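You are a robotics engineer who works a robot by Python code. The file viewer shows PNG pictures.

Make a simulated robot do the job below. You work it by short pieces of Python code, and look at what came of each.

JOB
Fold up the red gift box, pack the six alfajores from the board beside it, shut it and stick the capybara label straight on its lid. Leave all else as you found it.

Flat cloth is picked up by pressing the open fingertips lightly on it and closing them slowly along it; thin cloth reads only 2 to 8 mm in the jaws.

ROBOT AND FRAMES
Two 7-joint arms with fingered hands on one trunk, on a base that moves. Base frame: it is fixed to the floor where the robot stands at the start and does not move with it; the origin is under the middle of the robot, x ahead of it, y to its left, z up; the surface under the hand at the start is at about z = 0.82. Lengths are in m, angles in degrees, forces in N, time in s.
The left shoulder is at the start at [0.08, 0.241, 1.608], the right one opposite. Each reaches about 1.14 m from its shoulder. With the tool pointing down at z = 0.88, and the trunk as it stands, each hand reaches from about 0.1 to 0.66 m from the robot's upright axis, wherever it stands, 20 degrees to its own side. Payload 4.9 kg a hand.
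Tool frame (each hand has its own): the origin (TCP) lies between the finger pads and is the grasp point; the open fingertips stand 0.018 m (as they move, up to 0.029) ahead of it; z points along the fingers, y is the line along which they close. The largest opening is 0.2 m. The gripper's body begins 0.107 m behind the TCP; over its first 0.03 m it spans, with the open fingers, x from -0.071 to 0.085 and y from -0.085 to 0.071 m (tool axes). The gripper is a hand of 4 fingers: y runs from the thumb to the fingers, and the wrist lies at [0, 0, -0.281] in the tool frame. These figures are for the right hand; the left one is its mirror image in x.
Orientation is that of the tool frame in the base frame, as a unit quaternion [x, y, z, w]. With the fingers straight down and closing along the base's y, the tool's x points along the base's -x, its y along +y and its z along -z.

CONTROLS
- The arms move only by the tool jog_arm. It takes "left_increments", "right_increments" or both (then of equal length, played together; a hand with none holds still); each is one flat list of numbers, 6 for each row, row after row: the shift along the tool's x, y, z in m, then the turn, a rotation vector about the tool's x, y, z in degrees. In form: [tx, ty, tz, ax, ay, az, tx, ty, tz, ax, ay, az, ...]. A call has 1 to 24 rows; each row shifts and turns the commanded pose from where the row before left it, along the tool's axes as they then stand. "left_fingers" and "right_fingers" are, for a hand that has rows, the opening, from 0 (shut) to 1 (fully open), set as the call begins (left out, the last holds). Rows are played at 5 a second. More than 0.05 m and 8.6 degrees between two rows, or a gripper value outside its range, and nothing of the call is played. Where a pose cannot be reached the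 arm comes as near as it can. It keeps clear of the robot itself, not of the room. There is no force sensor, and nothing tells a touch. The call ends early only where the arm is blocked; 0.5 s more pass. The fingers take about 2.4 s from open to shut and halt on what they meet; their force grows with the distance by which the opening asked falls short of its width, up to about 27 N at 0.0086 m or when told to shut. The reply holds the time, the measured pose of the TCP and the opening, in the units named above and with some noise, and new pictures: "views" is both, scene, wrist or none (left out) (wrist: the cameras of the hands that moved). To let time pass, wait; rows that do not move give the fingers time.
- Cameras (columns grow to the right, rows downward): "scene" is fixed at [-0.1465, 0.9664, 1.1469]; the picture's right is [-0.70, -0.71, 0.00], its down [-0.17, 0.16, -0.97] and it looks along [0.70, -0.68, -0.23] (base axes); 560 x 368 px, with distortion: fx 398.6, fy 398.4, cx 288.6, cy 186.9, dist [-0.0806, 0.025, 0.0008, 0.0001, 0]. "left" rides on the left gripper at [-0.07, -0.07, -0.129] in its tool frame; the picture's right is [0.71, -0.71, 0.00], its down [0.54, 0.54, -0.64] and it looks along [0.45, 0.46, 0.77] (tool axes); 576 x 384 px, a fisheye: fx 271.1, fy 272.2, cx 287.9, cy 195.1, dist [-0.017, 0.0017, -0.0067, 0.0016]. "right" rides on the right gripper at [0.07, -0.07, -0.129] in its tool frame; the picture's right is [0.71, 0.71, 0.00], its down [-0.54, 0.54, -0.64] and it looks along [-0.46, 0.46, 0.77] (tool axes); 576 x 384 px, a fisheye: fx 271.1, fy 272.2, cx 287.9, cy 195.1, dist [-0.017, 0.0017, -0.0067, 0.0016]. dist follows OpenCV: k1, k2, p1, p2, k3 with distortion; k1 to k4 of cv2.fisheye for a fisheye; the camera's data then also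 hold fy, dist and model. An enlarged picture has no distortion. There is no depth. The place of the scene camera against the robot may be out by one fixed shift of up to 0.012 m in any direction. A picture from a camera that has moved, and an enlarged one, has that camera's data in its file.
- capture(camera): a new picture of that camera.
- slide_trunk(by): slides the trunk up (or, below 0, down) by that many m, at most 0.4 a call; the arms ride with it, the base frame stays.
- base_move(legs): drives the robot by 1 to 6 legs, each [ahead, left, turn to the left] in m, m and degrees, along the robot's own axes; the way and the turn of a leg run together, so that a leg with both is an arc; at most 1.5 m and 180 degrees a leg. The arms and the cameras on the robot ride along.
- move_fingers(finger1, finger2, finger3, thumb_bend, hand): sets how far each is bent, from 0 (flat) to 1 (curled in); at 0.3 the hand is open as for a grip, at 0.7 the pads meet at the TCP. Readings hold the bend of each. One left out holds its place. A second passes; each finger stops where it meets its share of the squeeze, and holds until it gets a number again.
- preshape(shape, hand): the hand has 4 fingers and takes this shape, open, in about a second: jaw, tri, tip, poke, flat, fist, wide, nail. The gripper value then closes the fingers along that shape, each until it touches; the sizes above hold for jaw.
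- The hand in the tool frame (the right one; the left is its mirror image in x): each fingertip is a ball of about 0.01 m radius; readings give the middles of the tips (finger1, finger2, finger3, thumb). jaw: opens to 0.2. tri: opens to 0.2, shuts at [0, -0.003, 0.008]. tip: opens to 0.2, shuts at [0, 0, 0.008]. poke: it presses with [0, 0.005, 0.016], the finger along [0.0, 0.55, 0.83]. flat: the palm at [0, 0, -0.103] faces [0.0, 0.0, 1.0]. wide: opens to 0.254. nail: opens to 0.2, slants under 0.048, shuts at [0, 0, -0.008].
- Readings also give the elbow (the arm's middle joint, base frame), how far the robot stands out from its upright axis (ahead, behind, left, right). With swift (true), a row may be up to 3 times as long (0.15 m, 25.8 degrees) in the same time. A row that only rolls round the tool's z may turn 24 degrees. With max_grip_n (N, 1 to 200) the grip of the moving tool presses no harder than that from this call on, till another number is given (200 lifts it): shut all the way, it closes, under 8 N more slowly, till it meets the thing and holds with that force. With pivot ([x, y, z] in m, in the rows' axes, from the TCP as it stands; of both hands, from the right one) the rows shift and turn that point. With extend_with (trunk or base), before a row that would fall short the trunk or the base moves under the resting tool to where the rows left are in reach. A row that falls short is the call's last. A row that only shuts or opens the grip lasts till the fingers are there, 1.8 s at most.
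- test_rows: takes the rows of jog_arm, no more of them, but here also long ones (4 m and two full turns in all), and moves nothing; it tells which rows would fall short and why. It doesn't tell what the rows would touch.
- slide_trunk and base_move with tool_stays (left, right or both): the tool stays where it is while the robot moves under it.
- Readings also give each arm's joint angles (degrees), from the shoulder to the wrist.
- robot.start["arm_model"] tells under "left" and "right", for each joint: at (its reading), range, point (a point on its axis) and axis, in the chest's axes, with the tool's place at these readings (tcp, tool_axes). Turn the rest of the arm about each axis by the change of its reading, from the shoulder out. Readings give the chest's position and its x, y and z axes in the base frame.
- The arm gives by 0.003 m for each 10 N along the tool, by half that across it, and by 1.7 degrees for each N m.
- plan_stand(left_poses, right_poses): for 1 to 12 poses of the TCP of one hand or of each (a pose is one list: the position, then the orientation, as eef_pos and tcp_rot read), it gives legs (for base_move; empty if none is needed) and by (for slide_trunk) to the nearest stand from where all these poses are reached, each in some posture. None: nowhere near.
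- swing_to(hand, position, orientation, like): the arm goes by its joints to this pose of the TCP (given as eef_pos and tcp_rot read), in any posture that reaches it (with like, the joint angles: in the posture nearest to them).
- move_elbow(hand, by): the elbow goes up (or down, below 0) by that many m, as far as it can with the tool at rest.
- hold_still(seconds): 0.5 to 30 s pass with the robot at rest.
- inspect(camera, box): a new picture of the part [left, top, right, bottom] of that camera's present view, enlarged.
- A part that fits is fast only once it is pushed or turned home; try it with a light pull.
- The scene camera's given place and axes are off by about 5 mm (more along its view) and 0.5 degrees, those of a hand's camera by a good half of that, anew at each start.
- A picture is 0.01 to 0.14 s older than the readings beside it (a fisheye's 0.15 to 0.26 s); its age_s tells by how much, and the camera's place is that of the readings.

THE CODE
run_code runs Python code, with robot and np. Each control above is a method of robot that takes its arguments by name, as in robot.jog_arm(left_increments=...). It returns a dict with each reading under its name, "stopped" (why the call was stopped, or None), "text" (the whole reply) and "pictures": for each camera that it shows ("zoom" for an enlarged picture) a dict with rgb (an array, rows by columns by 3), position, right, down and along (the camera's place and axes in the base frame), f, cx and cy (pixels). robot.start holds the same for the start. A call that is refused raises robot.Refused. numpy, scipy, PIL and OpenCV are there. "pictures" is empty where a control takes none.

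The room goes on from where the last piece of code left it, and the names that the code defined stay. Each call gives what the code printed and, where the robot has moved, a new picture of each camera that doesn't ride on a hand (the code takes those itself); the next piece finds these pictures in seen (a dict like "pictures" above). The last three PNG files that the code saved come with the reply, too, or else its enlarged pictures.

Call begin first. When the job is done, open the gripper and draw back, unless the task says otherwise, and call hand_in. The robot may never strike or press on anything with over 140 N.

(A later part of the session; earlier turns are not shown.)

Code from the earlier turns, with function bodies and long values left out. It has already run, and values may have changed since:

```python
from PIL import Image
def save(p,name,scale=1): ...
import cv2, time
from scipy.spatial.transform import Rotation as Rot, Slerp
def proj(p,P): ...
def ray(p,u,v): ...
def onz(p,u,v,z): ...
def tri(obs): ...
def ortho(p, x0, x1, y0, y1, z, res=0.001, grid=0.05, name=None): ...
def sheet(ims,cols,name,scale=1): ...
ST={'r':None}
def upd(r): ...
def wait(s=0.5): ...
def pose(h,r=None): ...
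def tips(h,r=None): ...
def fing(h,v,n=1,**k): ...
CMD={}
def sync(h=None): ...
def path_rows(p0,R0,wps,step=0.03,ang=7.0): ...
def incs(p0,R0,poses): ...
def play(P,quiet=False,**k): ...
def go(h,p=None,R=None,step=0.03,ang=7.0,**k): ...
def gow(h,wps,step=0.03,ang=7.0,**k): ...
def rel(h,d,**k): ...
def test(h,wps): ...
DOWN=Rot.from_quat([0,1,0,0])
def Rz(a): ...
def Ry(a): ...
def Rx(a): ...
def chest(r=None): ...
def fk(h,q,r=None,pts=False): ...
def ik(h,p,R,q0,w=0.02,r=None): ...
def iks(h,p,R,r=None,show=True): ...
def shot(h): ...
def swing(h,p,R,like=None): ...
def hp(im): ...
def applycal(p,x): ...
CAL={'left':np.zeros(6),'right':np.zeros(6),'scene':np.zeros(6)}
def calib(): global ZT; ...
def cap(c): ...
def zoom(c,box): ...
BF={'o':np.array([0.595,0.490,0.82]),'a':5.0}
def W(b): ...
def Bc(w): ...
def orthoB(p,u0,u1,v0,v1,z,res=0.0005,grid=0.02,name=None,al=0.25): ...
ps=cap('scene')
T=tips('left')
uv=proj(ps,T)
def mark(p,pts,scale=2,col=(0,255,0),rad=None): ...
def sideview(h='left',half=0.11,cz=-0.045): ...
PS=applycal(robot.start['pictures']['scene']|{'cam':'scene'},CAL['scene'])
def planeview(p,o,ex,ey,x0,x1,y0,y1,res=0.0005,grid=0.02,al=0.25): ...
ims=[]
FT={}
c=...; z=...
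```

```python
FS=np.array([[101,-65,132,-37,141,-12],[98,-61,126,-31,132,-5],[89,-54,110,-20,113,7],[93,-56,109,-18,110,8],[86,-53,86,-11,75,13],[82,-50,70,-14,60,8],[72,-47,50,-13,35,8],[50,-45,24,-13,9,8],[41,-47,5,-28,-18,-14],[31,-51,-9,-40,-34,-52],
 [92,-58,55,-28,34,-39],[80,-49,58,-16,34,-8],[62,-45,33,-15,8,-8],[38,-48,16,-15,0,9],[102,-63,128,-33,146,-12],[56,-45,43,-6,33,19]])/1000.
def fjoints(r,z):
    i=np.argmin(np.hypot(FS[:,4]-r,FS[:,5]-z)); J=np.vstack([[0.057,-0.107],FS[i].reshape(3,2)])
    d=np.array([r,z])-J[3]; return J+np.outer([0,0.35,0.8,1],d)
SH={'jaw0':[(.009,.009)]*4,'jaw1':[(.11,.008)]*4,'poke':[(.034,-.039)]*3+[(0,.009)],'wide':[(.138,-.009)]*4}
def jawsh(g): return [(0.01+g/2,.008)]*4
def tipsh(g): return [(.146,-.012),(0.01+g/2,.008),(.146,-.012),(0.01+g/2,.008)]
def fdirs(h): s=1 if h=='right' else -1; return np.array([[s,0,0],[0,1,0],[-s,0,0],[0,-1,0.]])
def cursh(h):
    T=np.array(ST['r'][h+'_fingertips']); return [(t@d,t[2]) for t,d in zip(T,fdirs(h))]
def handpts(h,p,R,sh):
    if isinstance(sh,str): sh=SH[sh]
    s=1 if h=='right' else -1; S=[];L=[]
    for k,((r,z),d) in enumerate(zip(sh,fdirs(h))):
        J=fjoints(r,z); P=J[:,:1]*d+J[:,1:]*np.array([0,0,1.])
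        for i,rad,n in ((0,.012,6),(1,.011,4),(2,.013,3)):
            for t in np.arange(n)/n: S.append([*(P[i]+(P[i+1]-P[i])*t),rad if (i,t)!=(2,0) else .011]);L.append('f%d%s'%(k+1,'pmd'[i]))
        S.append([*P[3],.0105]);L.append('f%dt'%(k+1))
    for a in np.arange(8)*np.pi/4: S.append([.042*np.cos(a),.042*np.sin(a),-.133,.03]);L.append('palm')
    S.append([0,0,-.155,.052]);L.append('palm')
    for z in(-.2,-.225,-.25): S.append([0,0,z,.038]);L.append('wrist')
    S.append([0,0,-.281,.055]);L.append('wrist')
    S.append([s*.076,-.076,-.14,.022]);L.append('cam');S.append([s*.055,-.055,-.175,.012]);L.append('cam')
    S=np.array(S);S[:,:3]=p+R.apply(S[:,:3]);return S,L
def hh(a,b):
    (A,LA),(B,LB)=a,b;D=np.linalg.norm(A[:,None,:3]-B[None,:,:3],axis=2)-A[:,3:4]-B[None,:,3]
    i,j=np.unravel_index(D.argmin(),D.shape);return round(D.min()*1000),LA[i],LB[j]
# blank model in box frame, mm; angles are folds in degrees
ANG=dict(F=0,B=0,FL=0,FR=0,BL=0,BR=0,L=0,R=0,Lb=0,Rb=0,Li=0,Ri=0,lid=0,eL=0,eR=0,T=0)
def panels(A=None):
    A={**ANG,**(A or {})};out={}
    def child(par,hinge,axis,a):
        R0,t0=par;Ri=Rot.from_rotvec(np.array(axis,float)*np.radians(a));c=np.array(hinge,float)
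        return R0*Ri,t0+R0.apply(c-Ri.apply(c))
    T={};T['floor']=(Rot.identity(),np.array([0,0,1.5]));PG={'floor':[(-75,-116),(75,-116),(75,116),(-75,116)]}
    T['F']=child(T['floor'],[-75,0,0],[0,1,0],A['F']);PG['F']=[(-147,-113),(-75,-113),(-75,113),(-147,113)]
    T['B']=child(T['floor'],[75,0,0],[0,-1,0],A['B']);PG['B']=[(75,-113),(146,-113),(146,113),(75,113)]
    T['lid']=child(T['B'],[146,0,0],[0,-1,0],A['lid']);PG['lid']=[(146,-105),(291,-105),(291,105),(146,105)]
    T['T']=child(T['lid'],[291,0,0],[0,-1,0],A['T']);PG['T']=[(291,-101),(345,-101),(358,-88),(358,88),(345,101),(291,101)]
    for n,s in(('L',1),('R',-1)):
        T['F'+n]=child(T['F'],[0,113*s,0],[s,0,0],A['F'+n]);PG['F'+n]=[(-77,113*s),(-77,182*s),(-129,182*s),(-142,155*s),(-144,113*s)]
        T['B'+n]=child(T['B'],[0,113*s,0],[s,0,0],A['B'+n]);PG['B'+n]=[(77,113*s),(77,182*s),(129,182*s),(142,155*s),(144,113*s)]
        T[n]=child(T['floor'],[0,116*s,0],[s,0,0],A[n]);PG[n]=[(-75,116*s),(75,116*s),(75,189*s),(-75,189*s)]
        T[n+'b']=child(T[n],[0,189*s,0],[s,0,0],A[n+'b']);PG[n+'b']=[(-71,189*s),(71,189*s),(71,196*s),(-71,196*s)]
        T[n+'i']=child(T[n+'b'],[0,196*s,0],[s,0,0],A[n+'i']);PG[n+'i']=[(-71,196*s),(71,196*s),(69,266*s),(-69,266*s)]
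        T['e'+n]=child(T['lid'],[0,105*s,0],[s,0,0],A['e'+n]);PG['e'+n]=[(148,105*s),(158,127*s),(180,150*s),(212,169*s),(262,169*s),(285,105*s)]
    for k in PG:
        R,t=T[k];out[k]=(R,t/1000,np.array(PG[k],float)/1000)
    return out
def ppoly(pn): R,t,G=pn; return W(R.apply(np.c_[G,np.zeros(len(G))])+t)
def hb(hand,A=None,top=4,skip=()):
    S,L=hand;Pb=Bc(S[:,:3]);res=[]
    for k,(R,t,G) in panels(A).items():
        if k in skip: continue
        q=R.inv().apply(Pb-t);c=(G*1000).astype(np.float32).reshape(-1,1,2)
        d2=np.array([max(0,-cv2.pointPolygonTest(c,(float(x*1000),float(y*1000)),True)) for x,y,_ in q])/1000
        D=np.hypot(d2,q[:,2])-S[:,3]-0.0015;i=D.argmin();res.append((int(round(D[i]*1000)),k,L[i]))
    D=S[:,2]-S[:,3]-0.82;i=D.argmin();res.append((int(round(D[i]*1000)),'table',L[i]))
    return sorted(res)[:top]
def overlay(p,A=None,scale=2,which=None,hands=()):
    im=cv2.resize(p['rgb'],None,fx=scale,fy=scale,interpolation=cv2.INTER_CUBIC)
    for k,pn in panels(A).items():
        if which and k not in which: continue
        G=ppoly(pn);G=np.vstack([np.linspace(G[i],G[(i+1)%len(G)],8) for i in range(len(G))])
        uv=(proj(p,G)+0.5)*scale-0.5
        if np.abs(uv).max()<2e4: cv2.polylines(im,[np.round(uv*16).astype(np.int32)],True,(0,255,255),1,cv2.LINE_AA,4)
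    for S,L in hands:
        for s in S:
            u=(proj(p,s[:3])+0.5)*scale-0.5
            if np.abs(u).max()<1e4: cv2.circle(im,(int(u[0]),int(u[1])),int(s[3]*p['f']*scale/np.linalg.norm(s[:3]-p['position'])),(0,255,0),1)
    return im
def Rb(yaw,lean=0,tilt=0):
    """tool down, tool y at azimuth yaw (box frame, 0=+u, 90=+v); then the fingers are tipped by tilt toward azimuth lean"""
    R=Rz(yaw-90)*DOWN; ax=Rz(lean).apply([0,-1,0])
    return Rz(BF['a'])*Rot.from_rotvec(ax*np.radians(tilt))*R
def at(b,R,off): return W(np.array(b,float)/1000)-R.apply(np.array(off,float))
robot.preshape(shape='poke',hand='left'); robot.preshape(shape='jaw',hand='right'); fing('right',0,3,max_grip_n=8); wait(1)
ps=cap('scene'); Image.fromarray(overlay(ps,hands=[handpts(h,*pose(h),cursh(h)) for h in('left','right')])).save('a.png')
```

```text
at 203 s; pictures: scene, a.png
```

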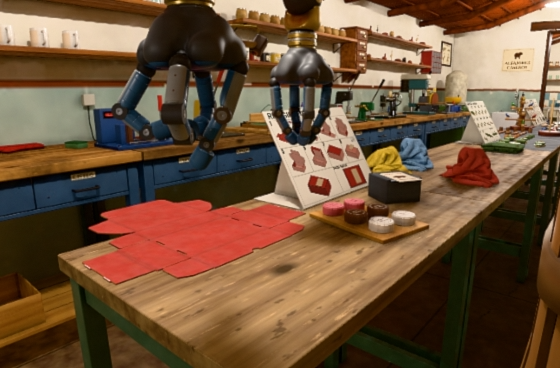

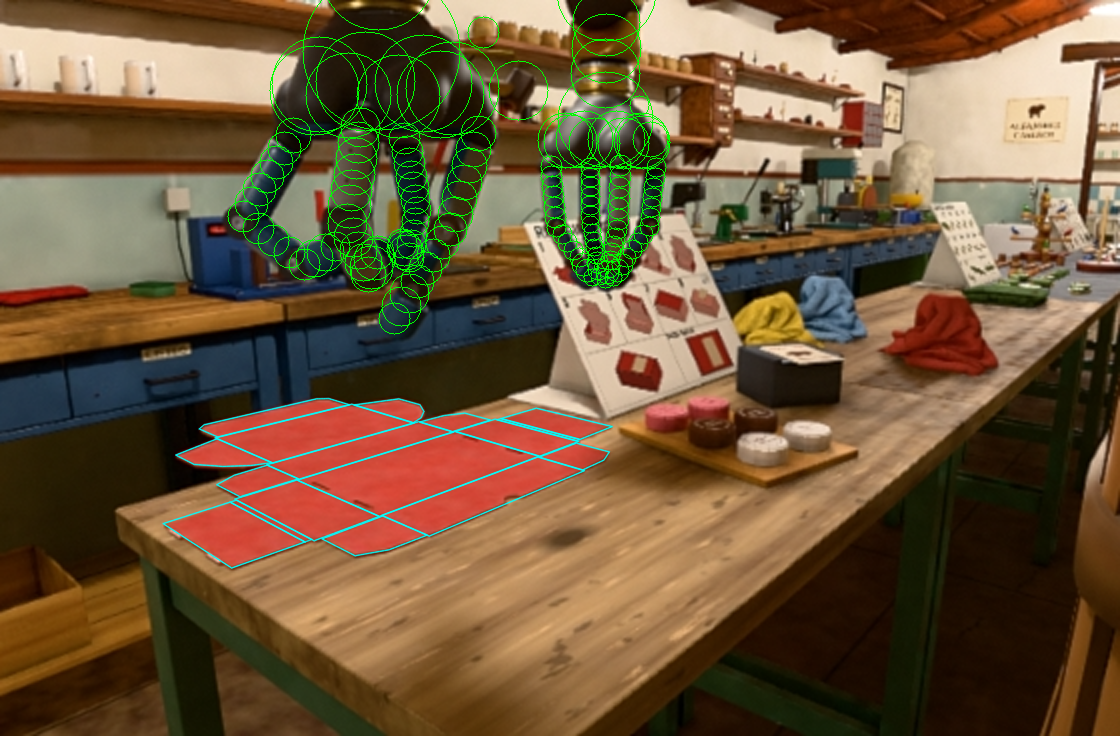

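```python
def probe(h,d,n,fi=None,lim=0.004):
    d=np.array(d,float);u=d/np.linalg.norm(d)
    for i in range(n):
        rel(h,d,quiet=True); p,R=pose(h); T=tips(h); e=(CMD[h][0]-p)
        Tb=np.round(Bc(T)*1000,1)
        print(i,'cmd',np.round(Bc(CMD[h][0])*1000,1),'lag %.1f'%(e@u*1000),'ang %.1f'%np.degrees((R*CMD[h][1].inv()).magnitude()),'tips',Tb[:,2] if fi is None else Tb[fi], '' if fi is None else ST['r'][h+'_fingertips'][fi])
        if e@u>lim: break
RH=Rb(135,90,20)
go('right',at([10,-60,100],RH,[0,0,.009]),RH)
go('right',at([10,-60,24],RH,[0,0,.009]),RH,step=0.015)
probe('right',[0,0,-0.0015],8,lim=0.002)
```

```text
right at [0.6123 0.4279 0.9279] err mm [-0.9 -1.5 -0.6] deg 0.4
right at [0.6147 0.4262 0.8519] err mm [ 1.5 -3.2 -0.6] deg 0.4
0 cmd [ 10.  -63.1  31. ] lag -0.9 ang 0.5 tips [18.2 22.  23.1 18.4] 
1 cmd [ 10.  -63.1  29.5] lag -0.8 ang 0.5 tips [16.8 20.6 21.7 17. ] 
2 cmd [ 10.  -63.1  28. ] lag -0.8 ang 0.5 tips [15.3 19.1 20.2 15.5] 
3 cmd [ 10.  -63.1  26.5] lag -0.2 ang 0.5 tips [14.4 18.2 19.3 14.4] 
4 cmd [ 10.  -63.1  25. ] lag 1.0 ang 0.4 tips [14.1 17.9 19.  14.1] 
5 cmd [ 10.  -63.1  23.5] lag 2.4 ang 0.6 tips [14.  17.8 18.9 14.6]
at 210 s; pictures: scene
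```

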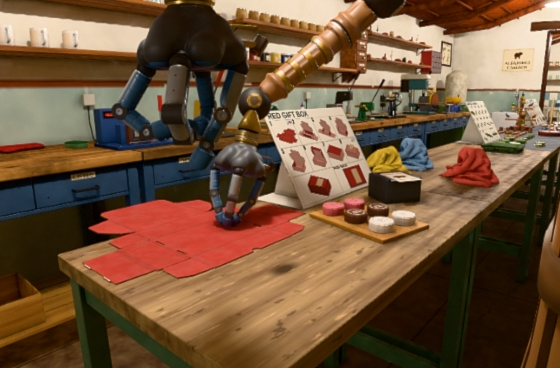

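```python
def fix(h,n=1):
    """in free air: take out the standing error"""
    for i in range(n):
        tgt=CMD[h]; sync(h); go(h,*tgt,quiet=True)
    p,R=pose(h);print(h,'fixed',np.round((p-CMD[h][0])*1000,1),'deg %.1f'%np.degrees((R*CMD[h][1].inv()).magnitude()))
def now(h): return handpts(h,*pose(h),cursh(h))
TH=[0,0,0.009]
RL=Rb(0,0,38)
for b in ([-175,70,14],[-140,70,14],[-75,70,60]):
    hp_=handpts('left',at(b,RL,TH),RL,'poke'); print(hh(hp_,now('right')),hb(hp_))
go('left',at([-190,90,120],RL,TH),RL)
go('left',at([-180,70,26],RL,TH),RL,step=0.02); fix('left')
probe('left',[0,0,-0.0015],12,fi=3,lim=0.0012)
def sz(c,half,name=None,A=None,ov=False,scale=2):
    u=proj(PS,W(np.array(c)/1000)); s=half/1000*400/np.linalg.norm(W(np.array(c)/1000)-PS['position'])
    z=zoom('scene',[max(0,u[0]-s),max(0,u[1]-s*.66),min(560,u[0]+s),min(368,u[1]+s*.66)])
    if name:
        if ov: Image.fromarray(overlay(z,A,scale)).save(name)
        else: save(z,name,scale)
    return z
z=sz([-170,70,30],100,'a.png')
```

```text
(148, 'f2m', 'f2p') [(4, 'table', 'f4t'), (19, 'F', 'f4t'), (42, 'FL', 'f4t'), (89, 'floor', 'f4t')]
(126, 'f2m', 'f2p') [(1, 'F', 'f4t'), (4, 'table', 'f4t'), (32, 'FL', 'f4d'), (54, 'floor', 'f4t')]
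(72, 'f1m', 'f2p') [(46, 'F', 'f4t'), (46, 'floor', 'f4t'), (49, 'table', 'f4t'), (61, 'FL', 'f4d')]
left at [0.3936 0.5586 0.9475] err mm [ 0.3 -2.5  0.4] deg 0.4
!! left err [-0.0122  0.0161  0.0891] 0.4679296365471114 time: 213.0
left_eef_pos: [0.3931, 0.5583, 0.9422]
left_tcp_rot: [0.636, 0.701, 0.243, 0.215]
left_finger_gap: 0.0001
left_shape: poke
left_bend: [0.75, 0.75, 0.75, 0.82]
left_fingertips: [[-0.0344, 0.0003, -0.0378], [-0.0001, 0.0345, -0.0388], [0.0342, 0.0001, -0.0381], [0.0005, -0.0003, 0.0068]]
left_joint angles: [57.7, 50.5, -146.9, 120.5, -12.6, -82.2, 101.3]
left_elbow: [0.188, 0.9294, 1.297
Traceback (most recent call last):
  File "code24", line 13, in <module>
    go('left',at([-180,70,26],RL,TH),RL,step=0.02); fix('left')
    ~~^^^^^^^^^^^^^^^^^^^^^^^^^^^^^^^^^^^^^^^^^^^^
  File "code7", line 44, in go
    return play({h:path_rows(p0,R0,[(p0 if p is None else p,R0 if R is None else R)],step,ang)},**k)
  File "code7", line 37, in play
    raise RuntimeError('move fell short')
RuntimeError: move fell short
at 213 s; pictures: scene
```

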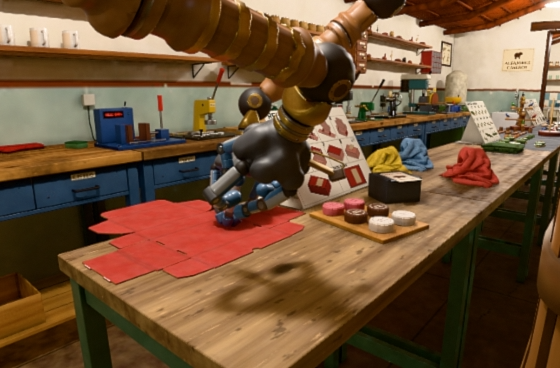

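```python
print(ST['r']['text'][400:])
r=upd(robot.move_elbow(hand='left',by=-0.12)); print(r['text'][-700:]); print(r['left_joint angles'],r['left_elbow']); wait(.5); sync('left')
o=iks('left',at([-180,70,26],RL,TH),RL)
```

```text
3]
left hand out of reach, approached as far as the arm can: row 1 (row 1: joint 3 at its end (1 is at the shoulder); short by 0.015 m and 0.0 degrees)
right_eef_pos: [0.6152, 0.4271, 0.8458]
right_tcp_rot: [-0.42, 0.89, 0.163, 0.063]
right_finger_gap: 0.0001
right_shape: jaw
right_bend: [0.69, 0.68, 0.69, 0.7]
right_fingertips: [[0.0093, 0.0014, 0.0106], [0.0002, 0.0111, 0.0114], [-0.0103, -0.0007, 0.0099], [-0.0003, -0.0102, 0.0095]]
right_joint angles: [26.0, 61.3, -121.5, 67.3, 88.5, -36.8, -92.3]
right_elbow: [0.4314, 0.0731, 1.3771]
left joints allow a turn about the tool's z of: [280.0, -70.0]
trunk travel left (down, up): [-0.627, 0.213]
robot x, y, heading: [-0.0373, 0.405, 5.1]
stands out: [0.725, 0.3, 0.581, 0.466]
chest position: [-0.033, 0.408, 1.6072]
chest axes: [[0.9963, 0.0863, -0.0032], [-0.0863, 0.9963, -0.0004], [0.0032, 0.0007, 1.0]]
 reach, approached as far as the arm can: row 1
right_eef_pos: [0.6152, 0.4271, 0.8458]
right_tcp_rot: [-0.42, 0.89, 0.163, 0.063]
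right_finger_gap: 0.0001
right_shape: jaw
right_bend: [0.69, 0.68, 0.69, 0.7]
right_fingertips: [[0.0093, 0.0014, 0.0106], [0.0002, 0.0111, 0.0114], [-0.0103, -0.0007, 0.0099], [-0.0003, -0.0102, 0.0095]]
right_joint angles: [26.0, 61.3, -121.5, 67.3, 88.5, -36.8, -92.3]
right_elbow: [0.4314, 0.0731, 1.3771]
trunk travel left (down, up): [-0.627, 0.213]
robot x, y, heading: [-0.0373, 0.405, 5.1]
stands out: [0.725, 0.3, 0.581, 0.466]
chest position: [-0.033, 0.4079, 1.6073]
chest axes: [[0.9963, 0.0864, -0.0032], [-0.0864, 0.9963, -0.0004], [0.0032, 0.0006, 1.0]]
[57.7, 50.5, -146.8, 120.5, -12.6, -82.2, 101.3] [0.188, 0.9294, 1.2973]
left [  64.   41. -147.  105.  -18.  -71.   97.] e 0.00 elbow [0.14 0.89 1.25] margin 0
left [ 19. -32. -27. 105. -22. -39.  13.] e 0.00 elbow [-0.16  0.55  1.21] margin 34
left [ 20. -32. -27. 105. -22. -39.  12.] e 0.00 elbow [-0.16  0.55  1.21] margin 34
left [  2. -28. -20. 105. -26. -43.  27.] e 0.00 elbow [-0.15  0.62  1.19] margin 38
left [ -8. -27. -15. 105. -27. -46.  33.] e 0.00 elbow [-0.14  0.65  1.19] margin 39
left [-18. -26. -10. 105. -27. -48.  39.] e 0.00 elbow [-0.13  0.68  1.19] margin 40
left [-107.   53.  147.  105.    7.  -34.  -61.] e 0.81 elbow [-0.03  0.32  1.31] margin 0
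at 214 s; pictures: scene
```

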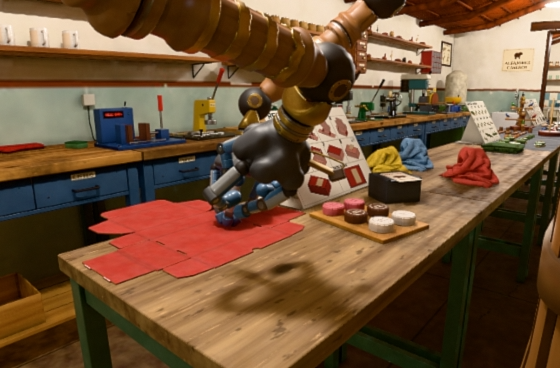

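```python
go('left',[0.48,0.74,1.03],RL)
q,e=ik('left',np.array([0.48,0.74,1.03]),RL,[0,-25,-15,115,-20,-60,30]); print(q,e)
swing('left',[0.48,0.74,1.03],RL,q)
go('left',at([-190,90,120],RL,TH),RL); print(ST['r']['left_joint angles'])
go('left',at([-180,70,26],RL,TH),RL,step=0.02); fix('left'); print(ST['r']['left_joint angles'])
probe('left',[0,0,-0.0015],12,fi=3,lim=0.0012)
def sz(c,half,name=None,A=None,ov=False,scale=2):
    u=proj(PS,W(np.array(c)/1000)); s=half/1000*400/np.linalg.norm(W(np.array(c)/1000)-PS['position'])
    z=zoom('scene',[max(0,u[0]-s),max(0,u[1]-s*.66),min(560,u[0]+s),min(368,u[1]+s*.66)])
    if name:
        if ov: Image.fromarray(overlay(z,A,scale)).save(name)
        else: save(z,name,scale)
    return z
z=sz([-170,70,30],100,'a.png')
```

```text
left at [0.4813 0.7402 1.0283] err mm [ 1.3  0.2 -1.7] deg 0.3
[  1.2132 -19.863    5.4602 126.0801   5.25   -68.4767  -5.1668] 2.688918001294068e-05
left swung to [0.4812 0.7398 1.031 ] [1.6, -20.3, 5.2, 126.7, 5.5, -68.4, -5.2] [-0.097, 0.6441, 1.1748]
left at [0.391  0.5616 0.9448] err mm [-2.3  0.5 -2.3] deg 0.5
[1.6, -33.1, -18.7, 121.2, -22.0, -53.2, 19.3]
left at [0.4032 0.5423 0.8515] err mm [-2.1  0.1 -1.6] deg 0.5
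left fixed [1.2 0.8 0.4] deg 0.3
[4.1, -28.6, -20.8, 105.3, -25.8, -42.5, 25.6]
0 cmd [-185.5   70.    31.6] lag 0.2 ang 0.3 tips [-181.5   70.5   26.3] [0.0005, -0.0003, 0.0068]
1 cmd [-185.5   70.    30.1] lag 1.3 ang 0.3 tips [-181.3   71.    25.9] [0.0005, -0.0003, 0.0068]
at 230 s; pictures: scene, a.png
```

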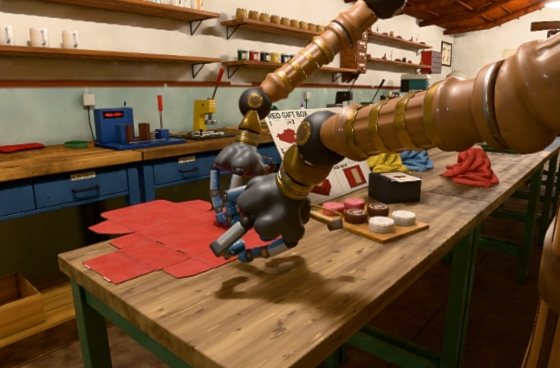

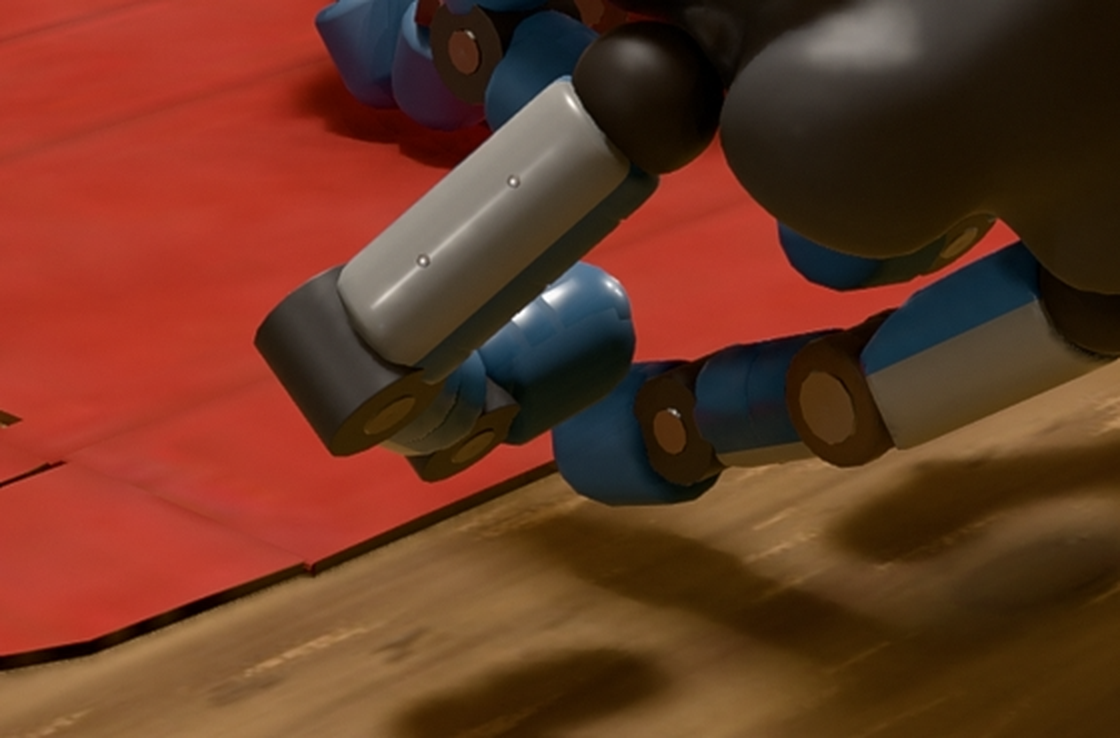

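```python
probe('left',[0,0,-0.0015],11,fi=3,lim=0.0032)
z=sz([-170,70,20],70,'a.png')
```

```text
0 cmd [-185.5   70.    28.6] lag -0.6 ang 0.3 tips [-180.7   70.9   22.5] [0.0005, -0.0003, 0.0068]
1 cmd [-185.5   70.    27.1] lag 0.4 ang 0.3 tips [-181.3   70.2   22. ] [0.0005, -0.0003, 0.0068]
2 cmd [-185.5   70.    25.6] lag 0.4 ang 0.3 tips [-181.1   70.8   20.5] [0.0005, -0.0003, 0.0068]
3 cmd [-185.5   70.    24.1] lag 1.4 ang 0.3 tips [-181.1   70.7   20. ] [0.0005, -0.0003, 0.0068]
4 cmd [-185.5   70.    22.6] lag 0.0 ang 0.3 tips [-179.9   70.5   17.1] [0.0005, -0.0003, 0.0068]
5 cmd [-185.5   70.    21.1] lag 0.0 ang 0.3 tips [-181.1   70.    15.6] [0.0005, -0.0003, 0.0068]
6 cmd [-185.5   70.    19.6] lag -1.0 ang 0.2 tips [-179.5   71.5   13.1] [0.0005, -0.0003, 0.0068]
7 cmd [-185.5   70.    18.1] lag 0.5 ang 0.3 tips [-181.4   70.7   13.1] [0.0005, -0.0003, 0.0068]
8 cmd [-185.5   70.    16.6] lag -1.2 ang 0.3 tips [-180.5   71.4    9.9] [0.0005, -0.0003, 0.0068]
9 cmd [-185.5   70.    15.1] lag 0.2 ang 0.3 tips [-180.2   70.8    9.8] [0.0005, -0.0003, 0.0068]
10 cmd [-185.5   70.    13.6] lag 0.8 ang 0.2 tips [-178.4   70.1   10.5] [0.0, 0.0024, 0.0068]
at 236 s; pictures: scene, a.png
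```

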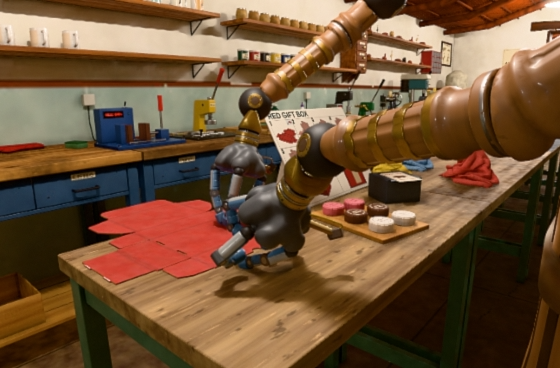

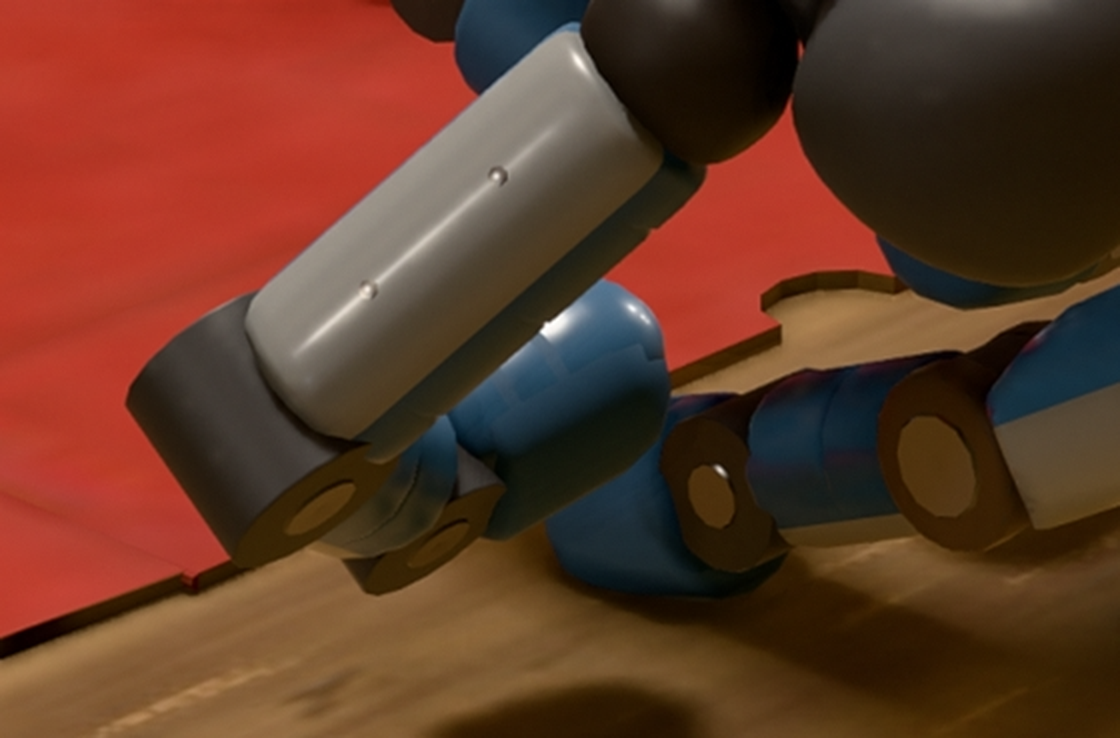

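```python
def dB(d): return Rz(BF['a']).apply(np.array(d,float)/1000)
def tipB(h,i=3): return np.round(Bc(tips(h)[i])*1000,1)
ims=[]
for i in range(9):
    rel('left',dB([10 if i<2 else 3,0,0]),quiet=True,step=0.004); print(tipB('left'),ST['r']['left_fingertips'][3],np.round(Bc(pose('left')[0]-CMD['left'][0]+BF['o'])*1000,1),tipB('right'))
    if i in(2,4,6,8): ims.append(sz([-150,80,10],70))
sheet(ims,2,'a.png',1.2)
```

```text
[-171.4   70.5    8.8] [0.0002, -0.0007, 0.0075] [0.1 0.3 1.5] [ 18.8 -69.1  14.6]
[-159.9   69.3   10.8] [-0.0005, 0.0022, 0.0065] [-0.1 -0.2  0.9] [ 18.8 -69.1  14.6]
[-157.3   70.5    9. ] [-0.0003, 0.0007, 0.008] [-0.2  0.8  1.3] [ 18.8 -69.1  14.6]
[-153.7   69.4    9.9] [-0.0003, 0.0007, 0.008] [ 0.3 -0.4  2.2] [ 18.8 -69.1  14.6]
[-152.9   68.1    9.6] [0.0004, 0.0002, 0.008] [-1.5 -2.3  2.2] [ 18.6 -69.2  14.6]
[-151.6   69.5    8.2] [-0.0006, -0.002, 0.0082] [-1.5  0.1  2.3] [ 19.1 -70.3  16.4]
[-148.1   70.9    9.3] [0.0002, 0.0001, 0.0083] [-2.8  0.6  2.2] [ 21.  -70.3  15. ]
[-146.6   71.1   10. ] [0.0003, -0.001, 0.0075] [-2.9  0.8  2.9] [ 21.2 -70.6  15. ]
[-143.3   72.    11.3] [0.0003, -0.001, 0.0075] [-2.6  1.7  4.2] [ 21.2 -70.6  15. ]
at 242 s; pictures: scene, a.png
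```

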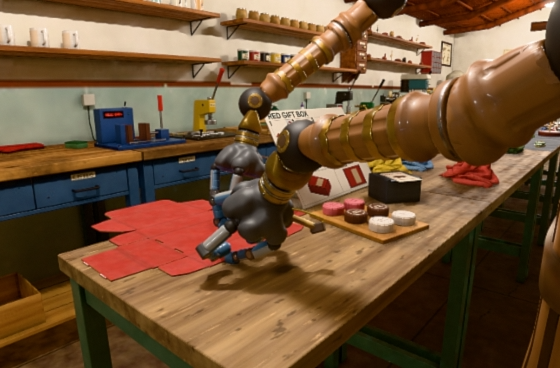

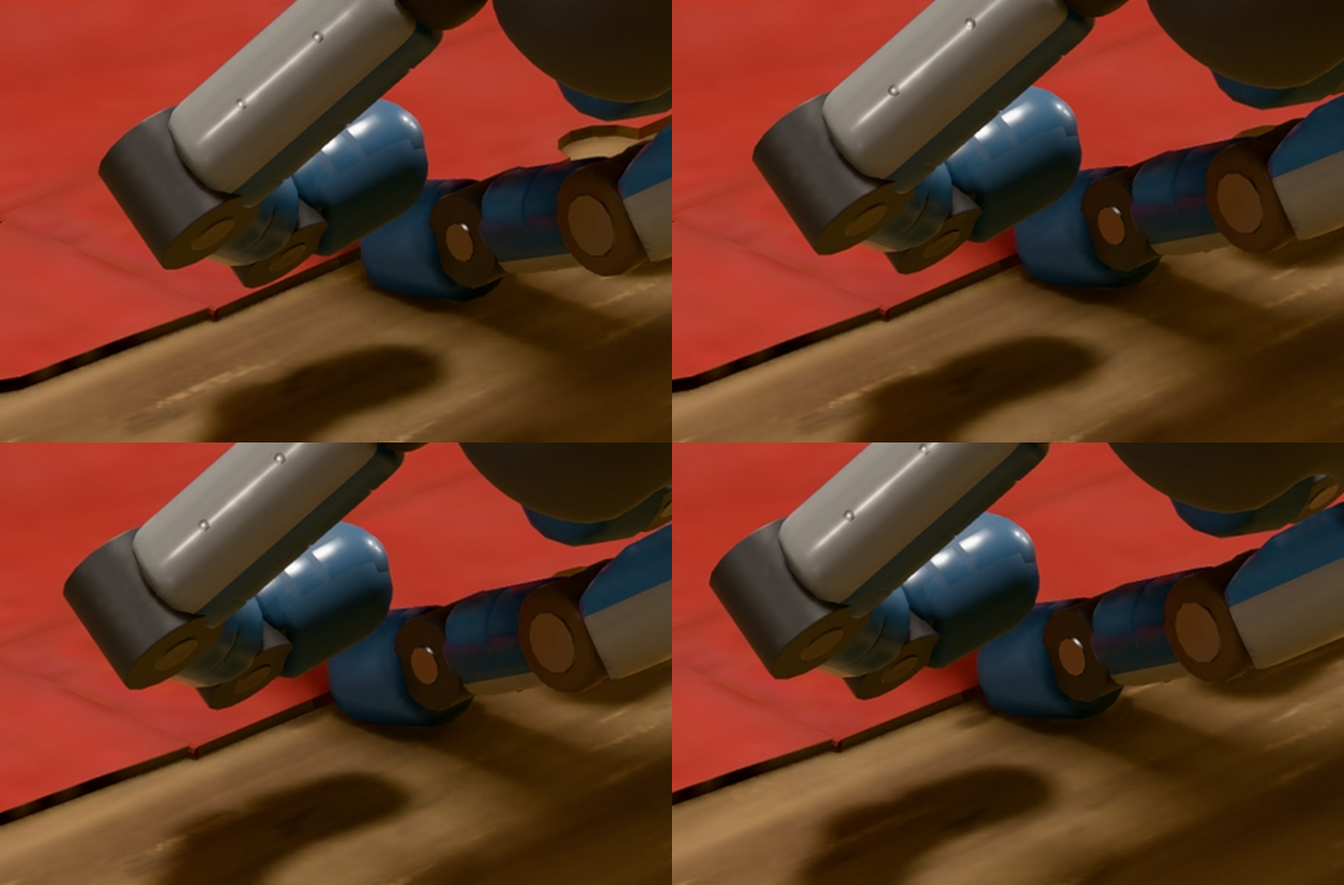

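```python
rel('left',dB([-15,0,10]),quiet=True,step=0.01)
RN=Rb(0,0,0)
go('left',at([-230,90,90],RN,[0,0,-0.008]),RN)
robot.preshape(shape='nail',hand='left'); wait(2); fing('left',0.22,3,max_grip_n=5); wait(.5); print(ST['r']['left_fingertips'])
go('left',at([-230,90,22],RN,[0,0,-0.008]),RN,step=0.02); fix('left')
probe('left',[0,0,-0.002],9,lim=0.003)
print(ST['r']['left_fingertips'])
z=sz([-230,90,20],90,'a.png')
```

```text
left at [0.3584 0.5573 0.9027] err mm [-0.6 -0.4  0.7] deg 0.3
[[-0.1435, 0.0, -0.0097], [-0.0003, 0.0316, -0.0079], [0.1472, -0.0002, -0.0133], [-0.0002, -0.0314, -0.0085]]
left at [0.3582 0.5578 0.8343] err mm [-0.8  0.1  0.3] deg 0.3
left fixed [ 1.  -0.2 -0.6] deg 0.3
0 cmd [-230.   90.   12.] lag 1.8 ang 0.3 tips [23.1 21.6 27.5 22.4] 
1 cmd [-230.   90.   10.] lag 0.4 ang 0.4 tips [19.5 18.2 24.4 19. ] 
2 cmd [-230.   90.    8.] lag -0.9 ang 0.4 tips [16.2 14.9 21.1 15.7] 
3 cmd [-230.   90.    6.] lag 1.1 ang 0.3 tips [16.4 14.9 20.8 15.7] 
4 cmd [-230.   90.    4.] lag 1.3 ang 0.3 tips [14.6 13.1 19.  13.9] 
5 cmd [-230.   90.    2.] lag -0.5 ang 0.3 tips [10.8  9.3 15.2 10.1] 
6 cmd [-230.   90.    0.] lag 2.3 ang 0.3 tips [11.6 10.1 16.  10.9] 
7 cmd [-230.   90.   -2.] lag 3.9 ang 0.3 tips [11.  10.6 15.8 10.9] 
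[[-0.1435, 0.0, -0.0097], [0.0003, 0.0302, -0.0087], [0.1472, -0.0002, -0.0133], [0.0006, -0.031, -0.009]]
at 259 s; pictures: scene, a.png
```

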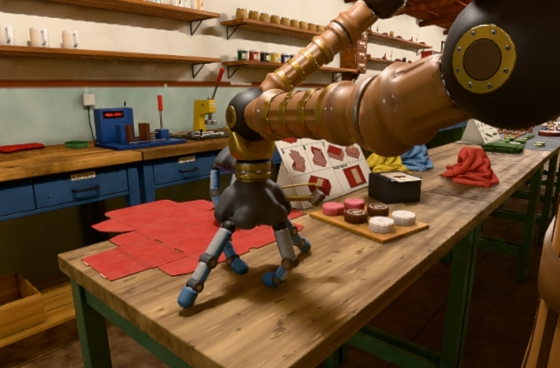

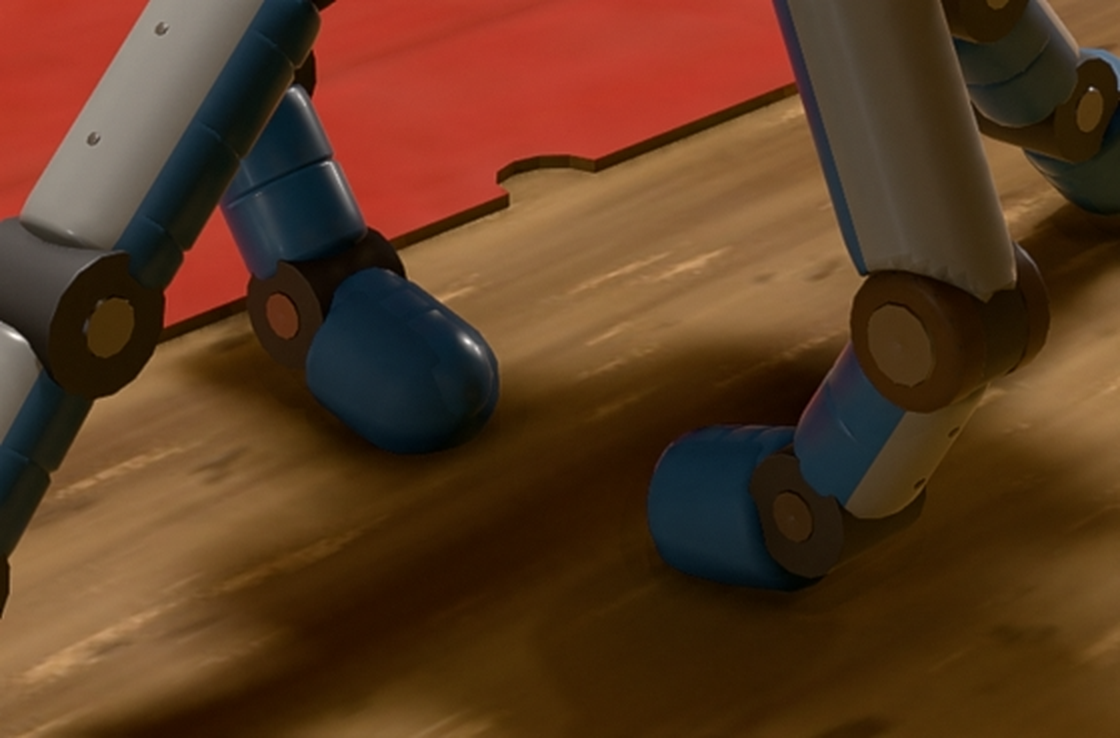

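```python
rel('left',[0,0,0.03],quiet=True)
robot.move_fingers(hand='left',finger2=1.0); wait(1.5); print(ST['r']['left_shape'],ST['r']['left_fingertips'])
RN=Rb(0,-90,3.0); TN=np.array(ST['r']['left_fingertips'][3])
go('left',at([-165,140,22],RN,TN),RN,step=0.02); fix('left'); print(np.round(Bc(tips('left'))*1000), hh(now('left'),now('right')))
go('left',at([-165,140,8.5],RN,TN),RN,step=0.004); print(np.round(Bc(tips('left'))*1000,1))
ims=[]
for i in range(8):
    rel('left',dB([8 if i<1 else 3,0,0]),quiet=True,step=0.004); print(tipB('left'),ST['r']['left_fingertips'][3],np.round(Bc(pose('left')[0]-CMD['left'][0]+BF['o'])*1000,1),tipB('right'))
    if i in(1,3,5,7): ims.append(sz([-140,140,10],70))
sheet(ims,2,'a.png',1.2)
```

```text
fingers [[-0.1416, 0.0001, -0.0089], [-0.0004, 0.01, -0.0206], [0.1472, -0.0002, -0.0133], [-0.0003, -0.0323, -0.007]]
left at [0.4535 0.616  0.8347] err mm [ 2.6 -1.1 -0.3] deg 0.2
left fixed [-1.3  1.4 -0.8] deg 0.2
[[-134.    0.   30.]
 [-138.  144.   46.]
 [-134.  289.   20.]
 [-166.  142.   21.]] (105, 'f1d', 'f2m')
left at [0.4506 0.6191 0.8218] err mm [-0.3  2.   0.3] deg 0.2
[[-132.9    1.    17.7]
 [-143.9  144.1   39. ]
 [-132.8  289.6    7.8]
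 [-164.5  141.7   10.3]]
[-157.5  141.9   10.1] [-0.0007, -0.0317, -0.0085] [-1.1  2.3  0. ] [ 21.  -70.4  14.8]
[-154.9  140.2   11. ] [-0.0007, -0.0317, -0.0085] [-1.4  0.6  1. ] [ 21.  -70.4  14.8]
[-150.   142.2   10.1] [-0.0007, -0.0317, -0.0085] [0.4 2.6 0.1] [ 21.  -70.4  14.8]
[-148.3  141.6   10.4] [-0.0007, -0.0317, -0.0085] [-0.9  2.   0.4] [ 20.9 -70.3  14.8]
[-146.   141.7   10.4] [-0.0007, -0.0317, -0.0085] [-1.7  2.1  0.3] [ 21.  -70.2  14.8]
[-144.   141.4    9.9] [-0.0007, -0.0317, -0.0085] [-2.6  1.8 -0.2] [ 21.  -70.2  14.8]
[-138.8  141.6   10.4] [-0.0007, -0.0317, -0.0085] [-0.4  1.9  0.3] [ 20.9 -70.3  14.8]
[-136.2  140.4   11.1] [-0.0007, -0.0317, -0.0085] [-0.8  0.8  1. ] [ 21.  -70.2  14.8]
at 272 s; pictures: scene, a.png
```

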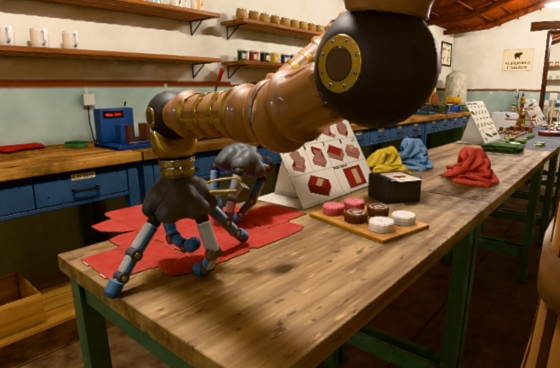

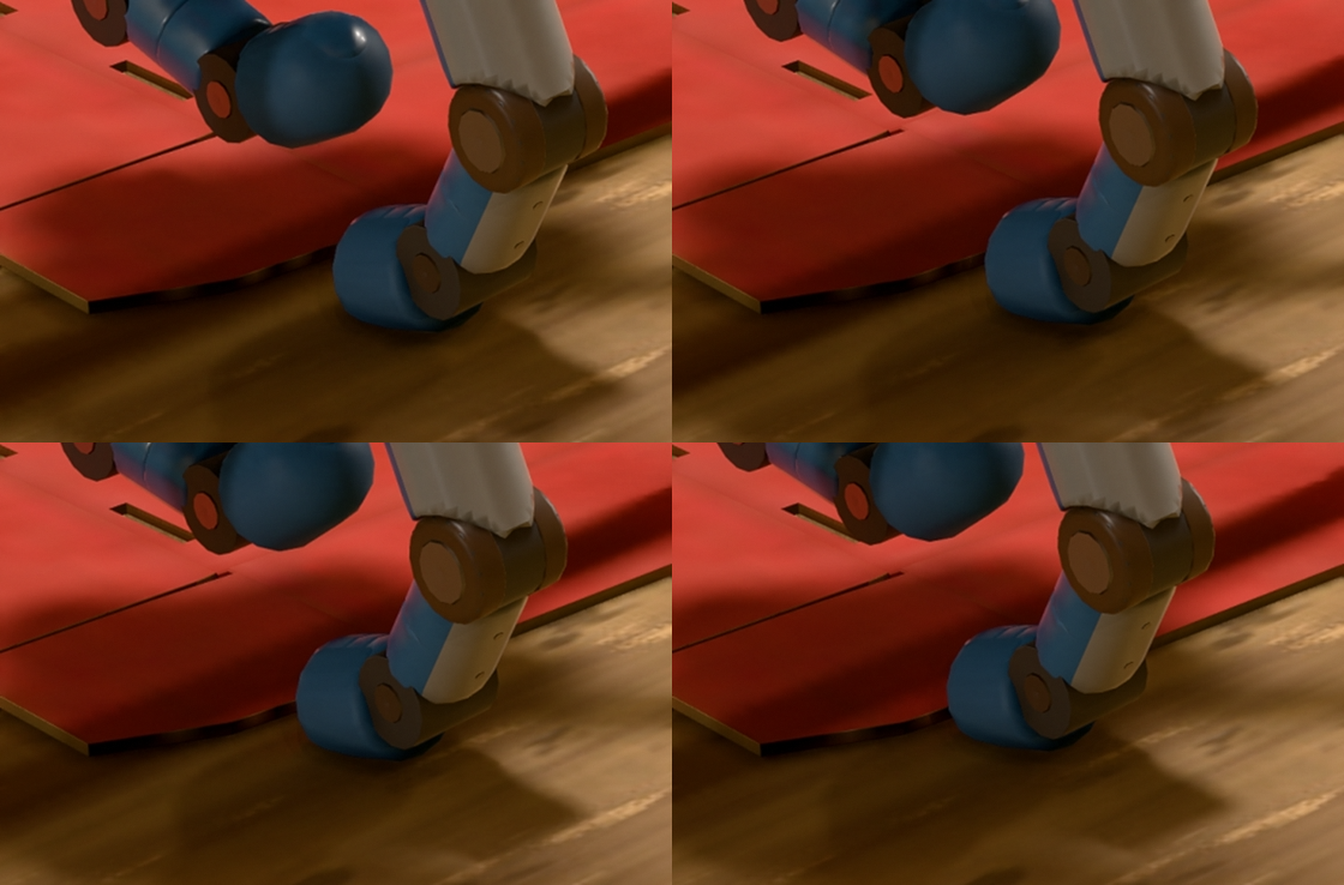

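```python
ims=[]
for i in range(8):
    rel('left',dB([3,0,0]),quiet=True,step=0.004); print(tipB('left'),ST['r']['left_fingertips'][3],np.round(Bc(pose('left')[0]-CMD['left'][0]+BF['o'])*1000,1),tipB('right'))
    if i in(1,3,5,7): ims.append(sz([-130,140,10],80))
sheet(ims,2,'a.png',1.2)
```

```text
[-136.4  141.9   10.4] [0.0, -0.0327, -0.0072] [-3.   1.6  1.6] [ 21.  -70.2  14.8]
[-135.3  143.     9.5] [0.0009, -0.0341, -0.0068] [-3.5  1.8  1.2] [ 21.1 -70.1  14.9]
[-132.6  141.9    9.8] [0.0001, -0.0347, -0.0066] [-3.2  1.4  1.6] [ 21.  -70.   14.9]
[-128.3  141.4   10.1] [0.0001, -0.0347, -0.0066] [-2.   1.   1.8] [ 21.1 -70.1  14.8]
[-127.7  142.8   10.1] [-0.0005, -0.0367, -0.0078] [-2.4  2.8  0.6] [ 21.  -70.   14.9]
[-124.1  141.7   11.8] [-0.0005, -0.0367, -0.0078] [-1.7  1.8  2.3] [ 21.  -69.9  14.8]
[-122.8  143.2    9.4] [0.0003, -0.0371, -0.0072] [-3.1  2.5  0.5] [ 21.  -70.   14.9]
[-121.1  141.2    9.7] [-0.0008, -0.0378, -0.0067] [-3.6  1.6  1.3] [ 21.1 -70.   14.9]
at 276 s; pictures: scene, a.png
```

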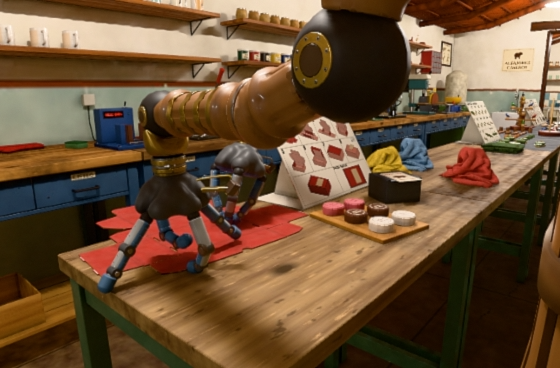

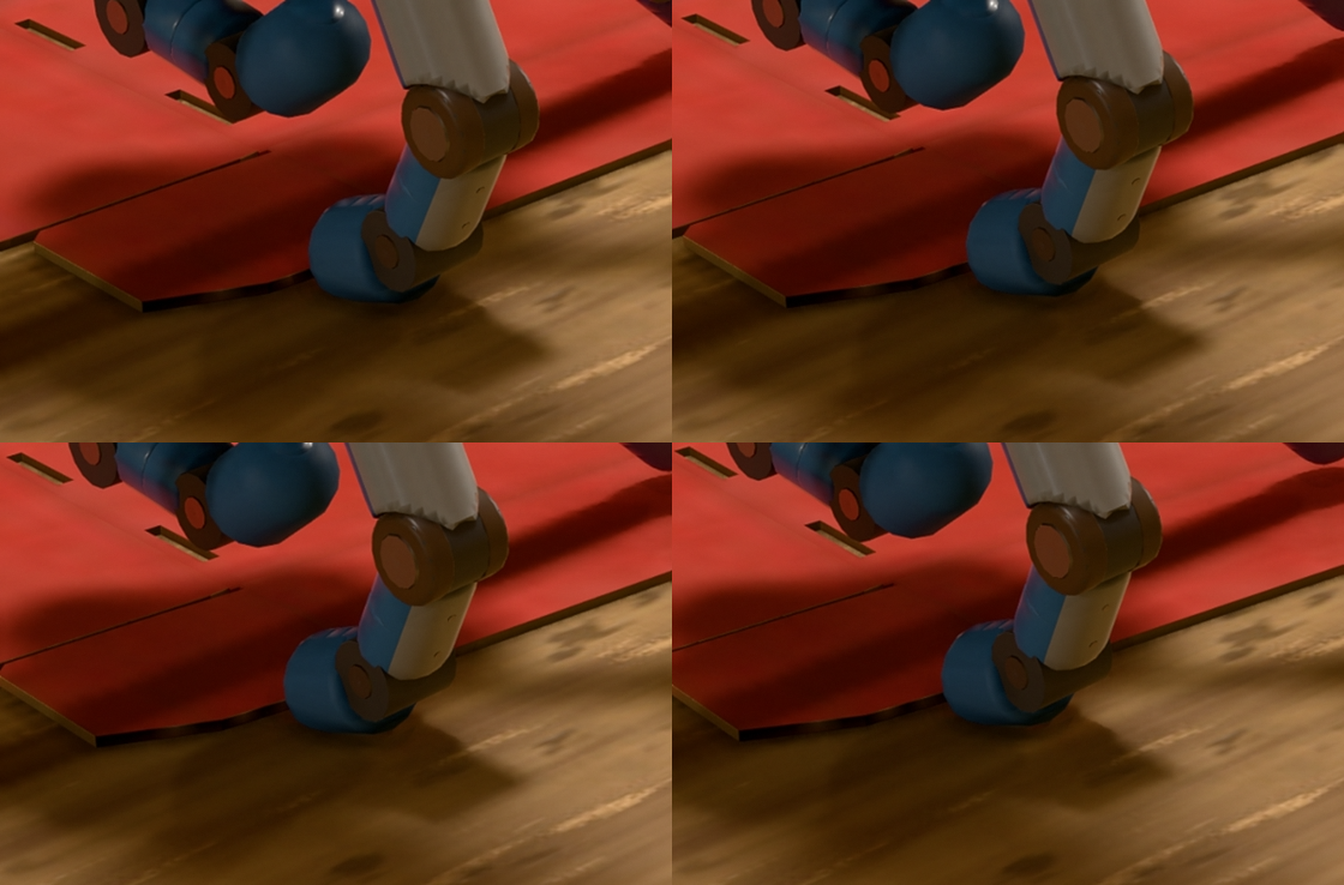

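```python
rel('left',dB([-12,0,8]),quiet=True,step=0.01); rel('left',dB([-20,0,60]),quiet=True)
robot.preshape(shape='wide',hand='left')
go('left',W([-0.10,0.25,0.24]),Rb(-45,-90,15)); wait(.5)
def redmask(p):
    im=p['rgb'].astype(np.float32)+3; r,g,b=im[...,0],im[...,1],im[...,2]
    q=g/r
    red=(q<0.42)&(r>35)&(b<0.55*r)
    wood=(q>0.52)&(q<0.92)&(b<0.8*g)&(r>45)
    return red,wood
def render(p,A,ss=2):
    h,w=p['rgb'].shape[:2];M=np.zeros((h,w),np.uint8)
    for k,(R,t,G) in panels(A).items():
        if p.get('model')=='fisheye': G=np.vstack([np.linspace(G[i],G[(i+1)%len(G)],5,endpoint=False) for i in range(len(G))])
        for dz in(-0.0012,0.0012):
            P=W(R.apply(np.c_[G,np.full(len(G),dz)])+t)
            uv=np.clip(proj(p,P),-5000,5000);cv2.fillPoly(M,[np.round(uv*16).astype(np.int32)],255,cv2.LINE_AA,4)
    return M.astype(np.float32)/255
def fit(views,keys,step0=4.0,minstep=0.25,verbose=True):
    D=[]
    for p in views:
        red,wood=redmask(p)
        ok=np.ones(red.shape,np.uint8)
        for h in('left','right'):
            for s in now(h)[0]:
                v=s[:3]-p['position'];dist=np.linalg.norm(v)
                if v@p['along']>0.3*dist and dist>s[3]*1.5:
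                    u=proj(p,s[:3])
                    if np.abs(u).max()<3000: cv2.circle(ok,(int(u[0]),int(u[1])),int((s[3]+0.004)*p['f']/dist),0,-1)
        D.append((red*1.0-wood*1.0-0.25*(~red&~wood))*ok)
    def score(): return sum((render(p,None)*d).sum() for p,d in zip(views,D))
    def bump(k,d):
        if k=='u': BF['o']=W([d/1000,0,0])
        elif k=='v': BF['o']=W([0,d/1000,0])
        elif k=='a': BF['a']+=d/3
        else: ANG[k]+=d
    best=score();st=step0
    while st>=minstep:
        imp=False
        for k in keys:
            for d in(st,-st):
                while True:
                    bump(k,d);s=score()
                    if s>best+1e-6: best=s;imp=True
                    else: bump(k,-d);break
        if not imp: st/=2
    if verbose: print('box',np.round(BF['o'],4),'yaw %.2f'%BF['a'],{k:round(ANG[k],1) for k in keys if k in ANG})
z=sz([50,0,20],330); pl=cap('left')
fit([z,pl],['u','v','a'])
Image.fromarray(overlay(z)).save('a.png');Image.fromarray(overlay(pl)).save('b.png')
```

```text
left at [0.4731 0.7321 1.0587] err mm [ 0.7  2.2 -1.3] deg 0.3
box [0.6129 0.4891 0.82  ] yaw -0.25 {}
at 284 s; pictures: scene, a.png, b.png
```

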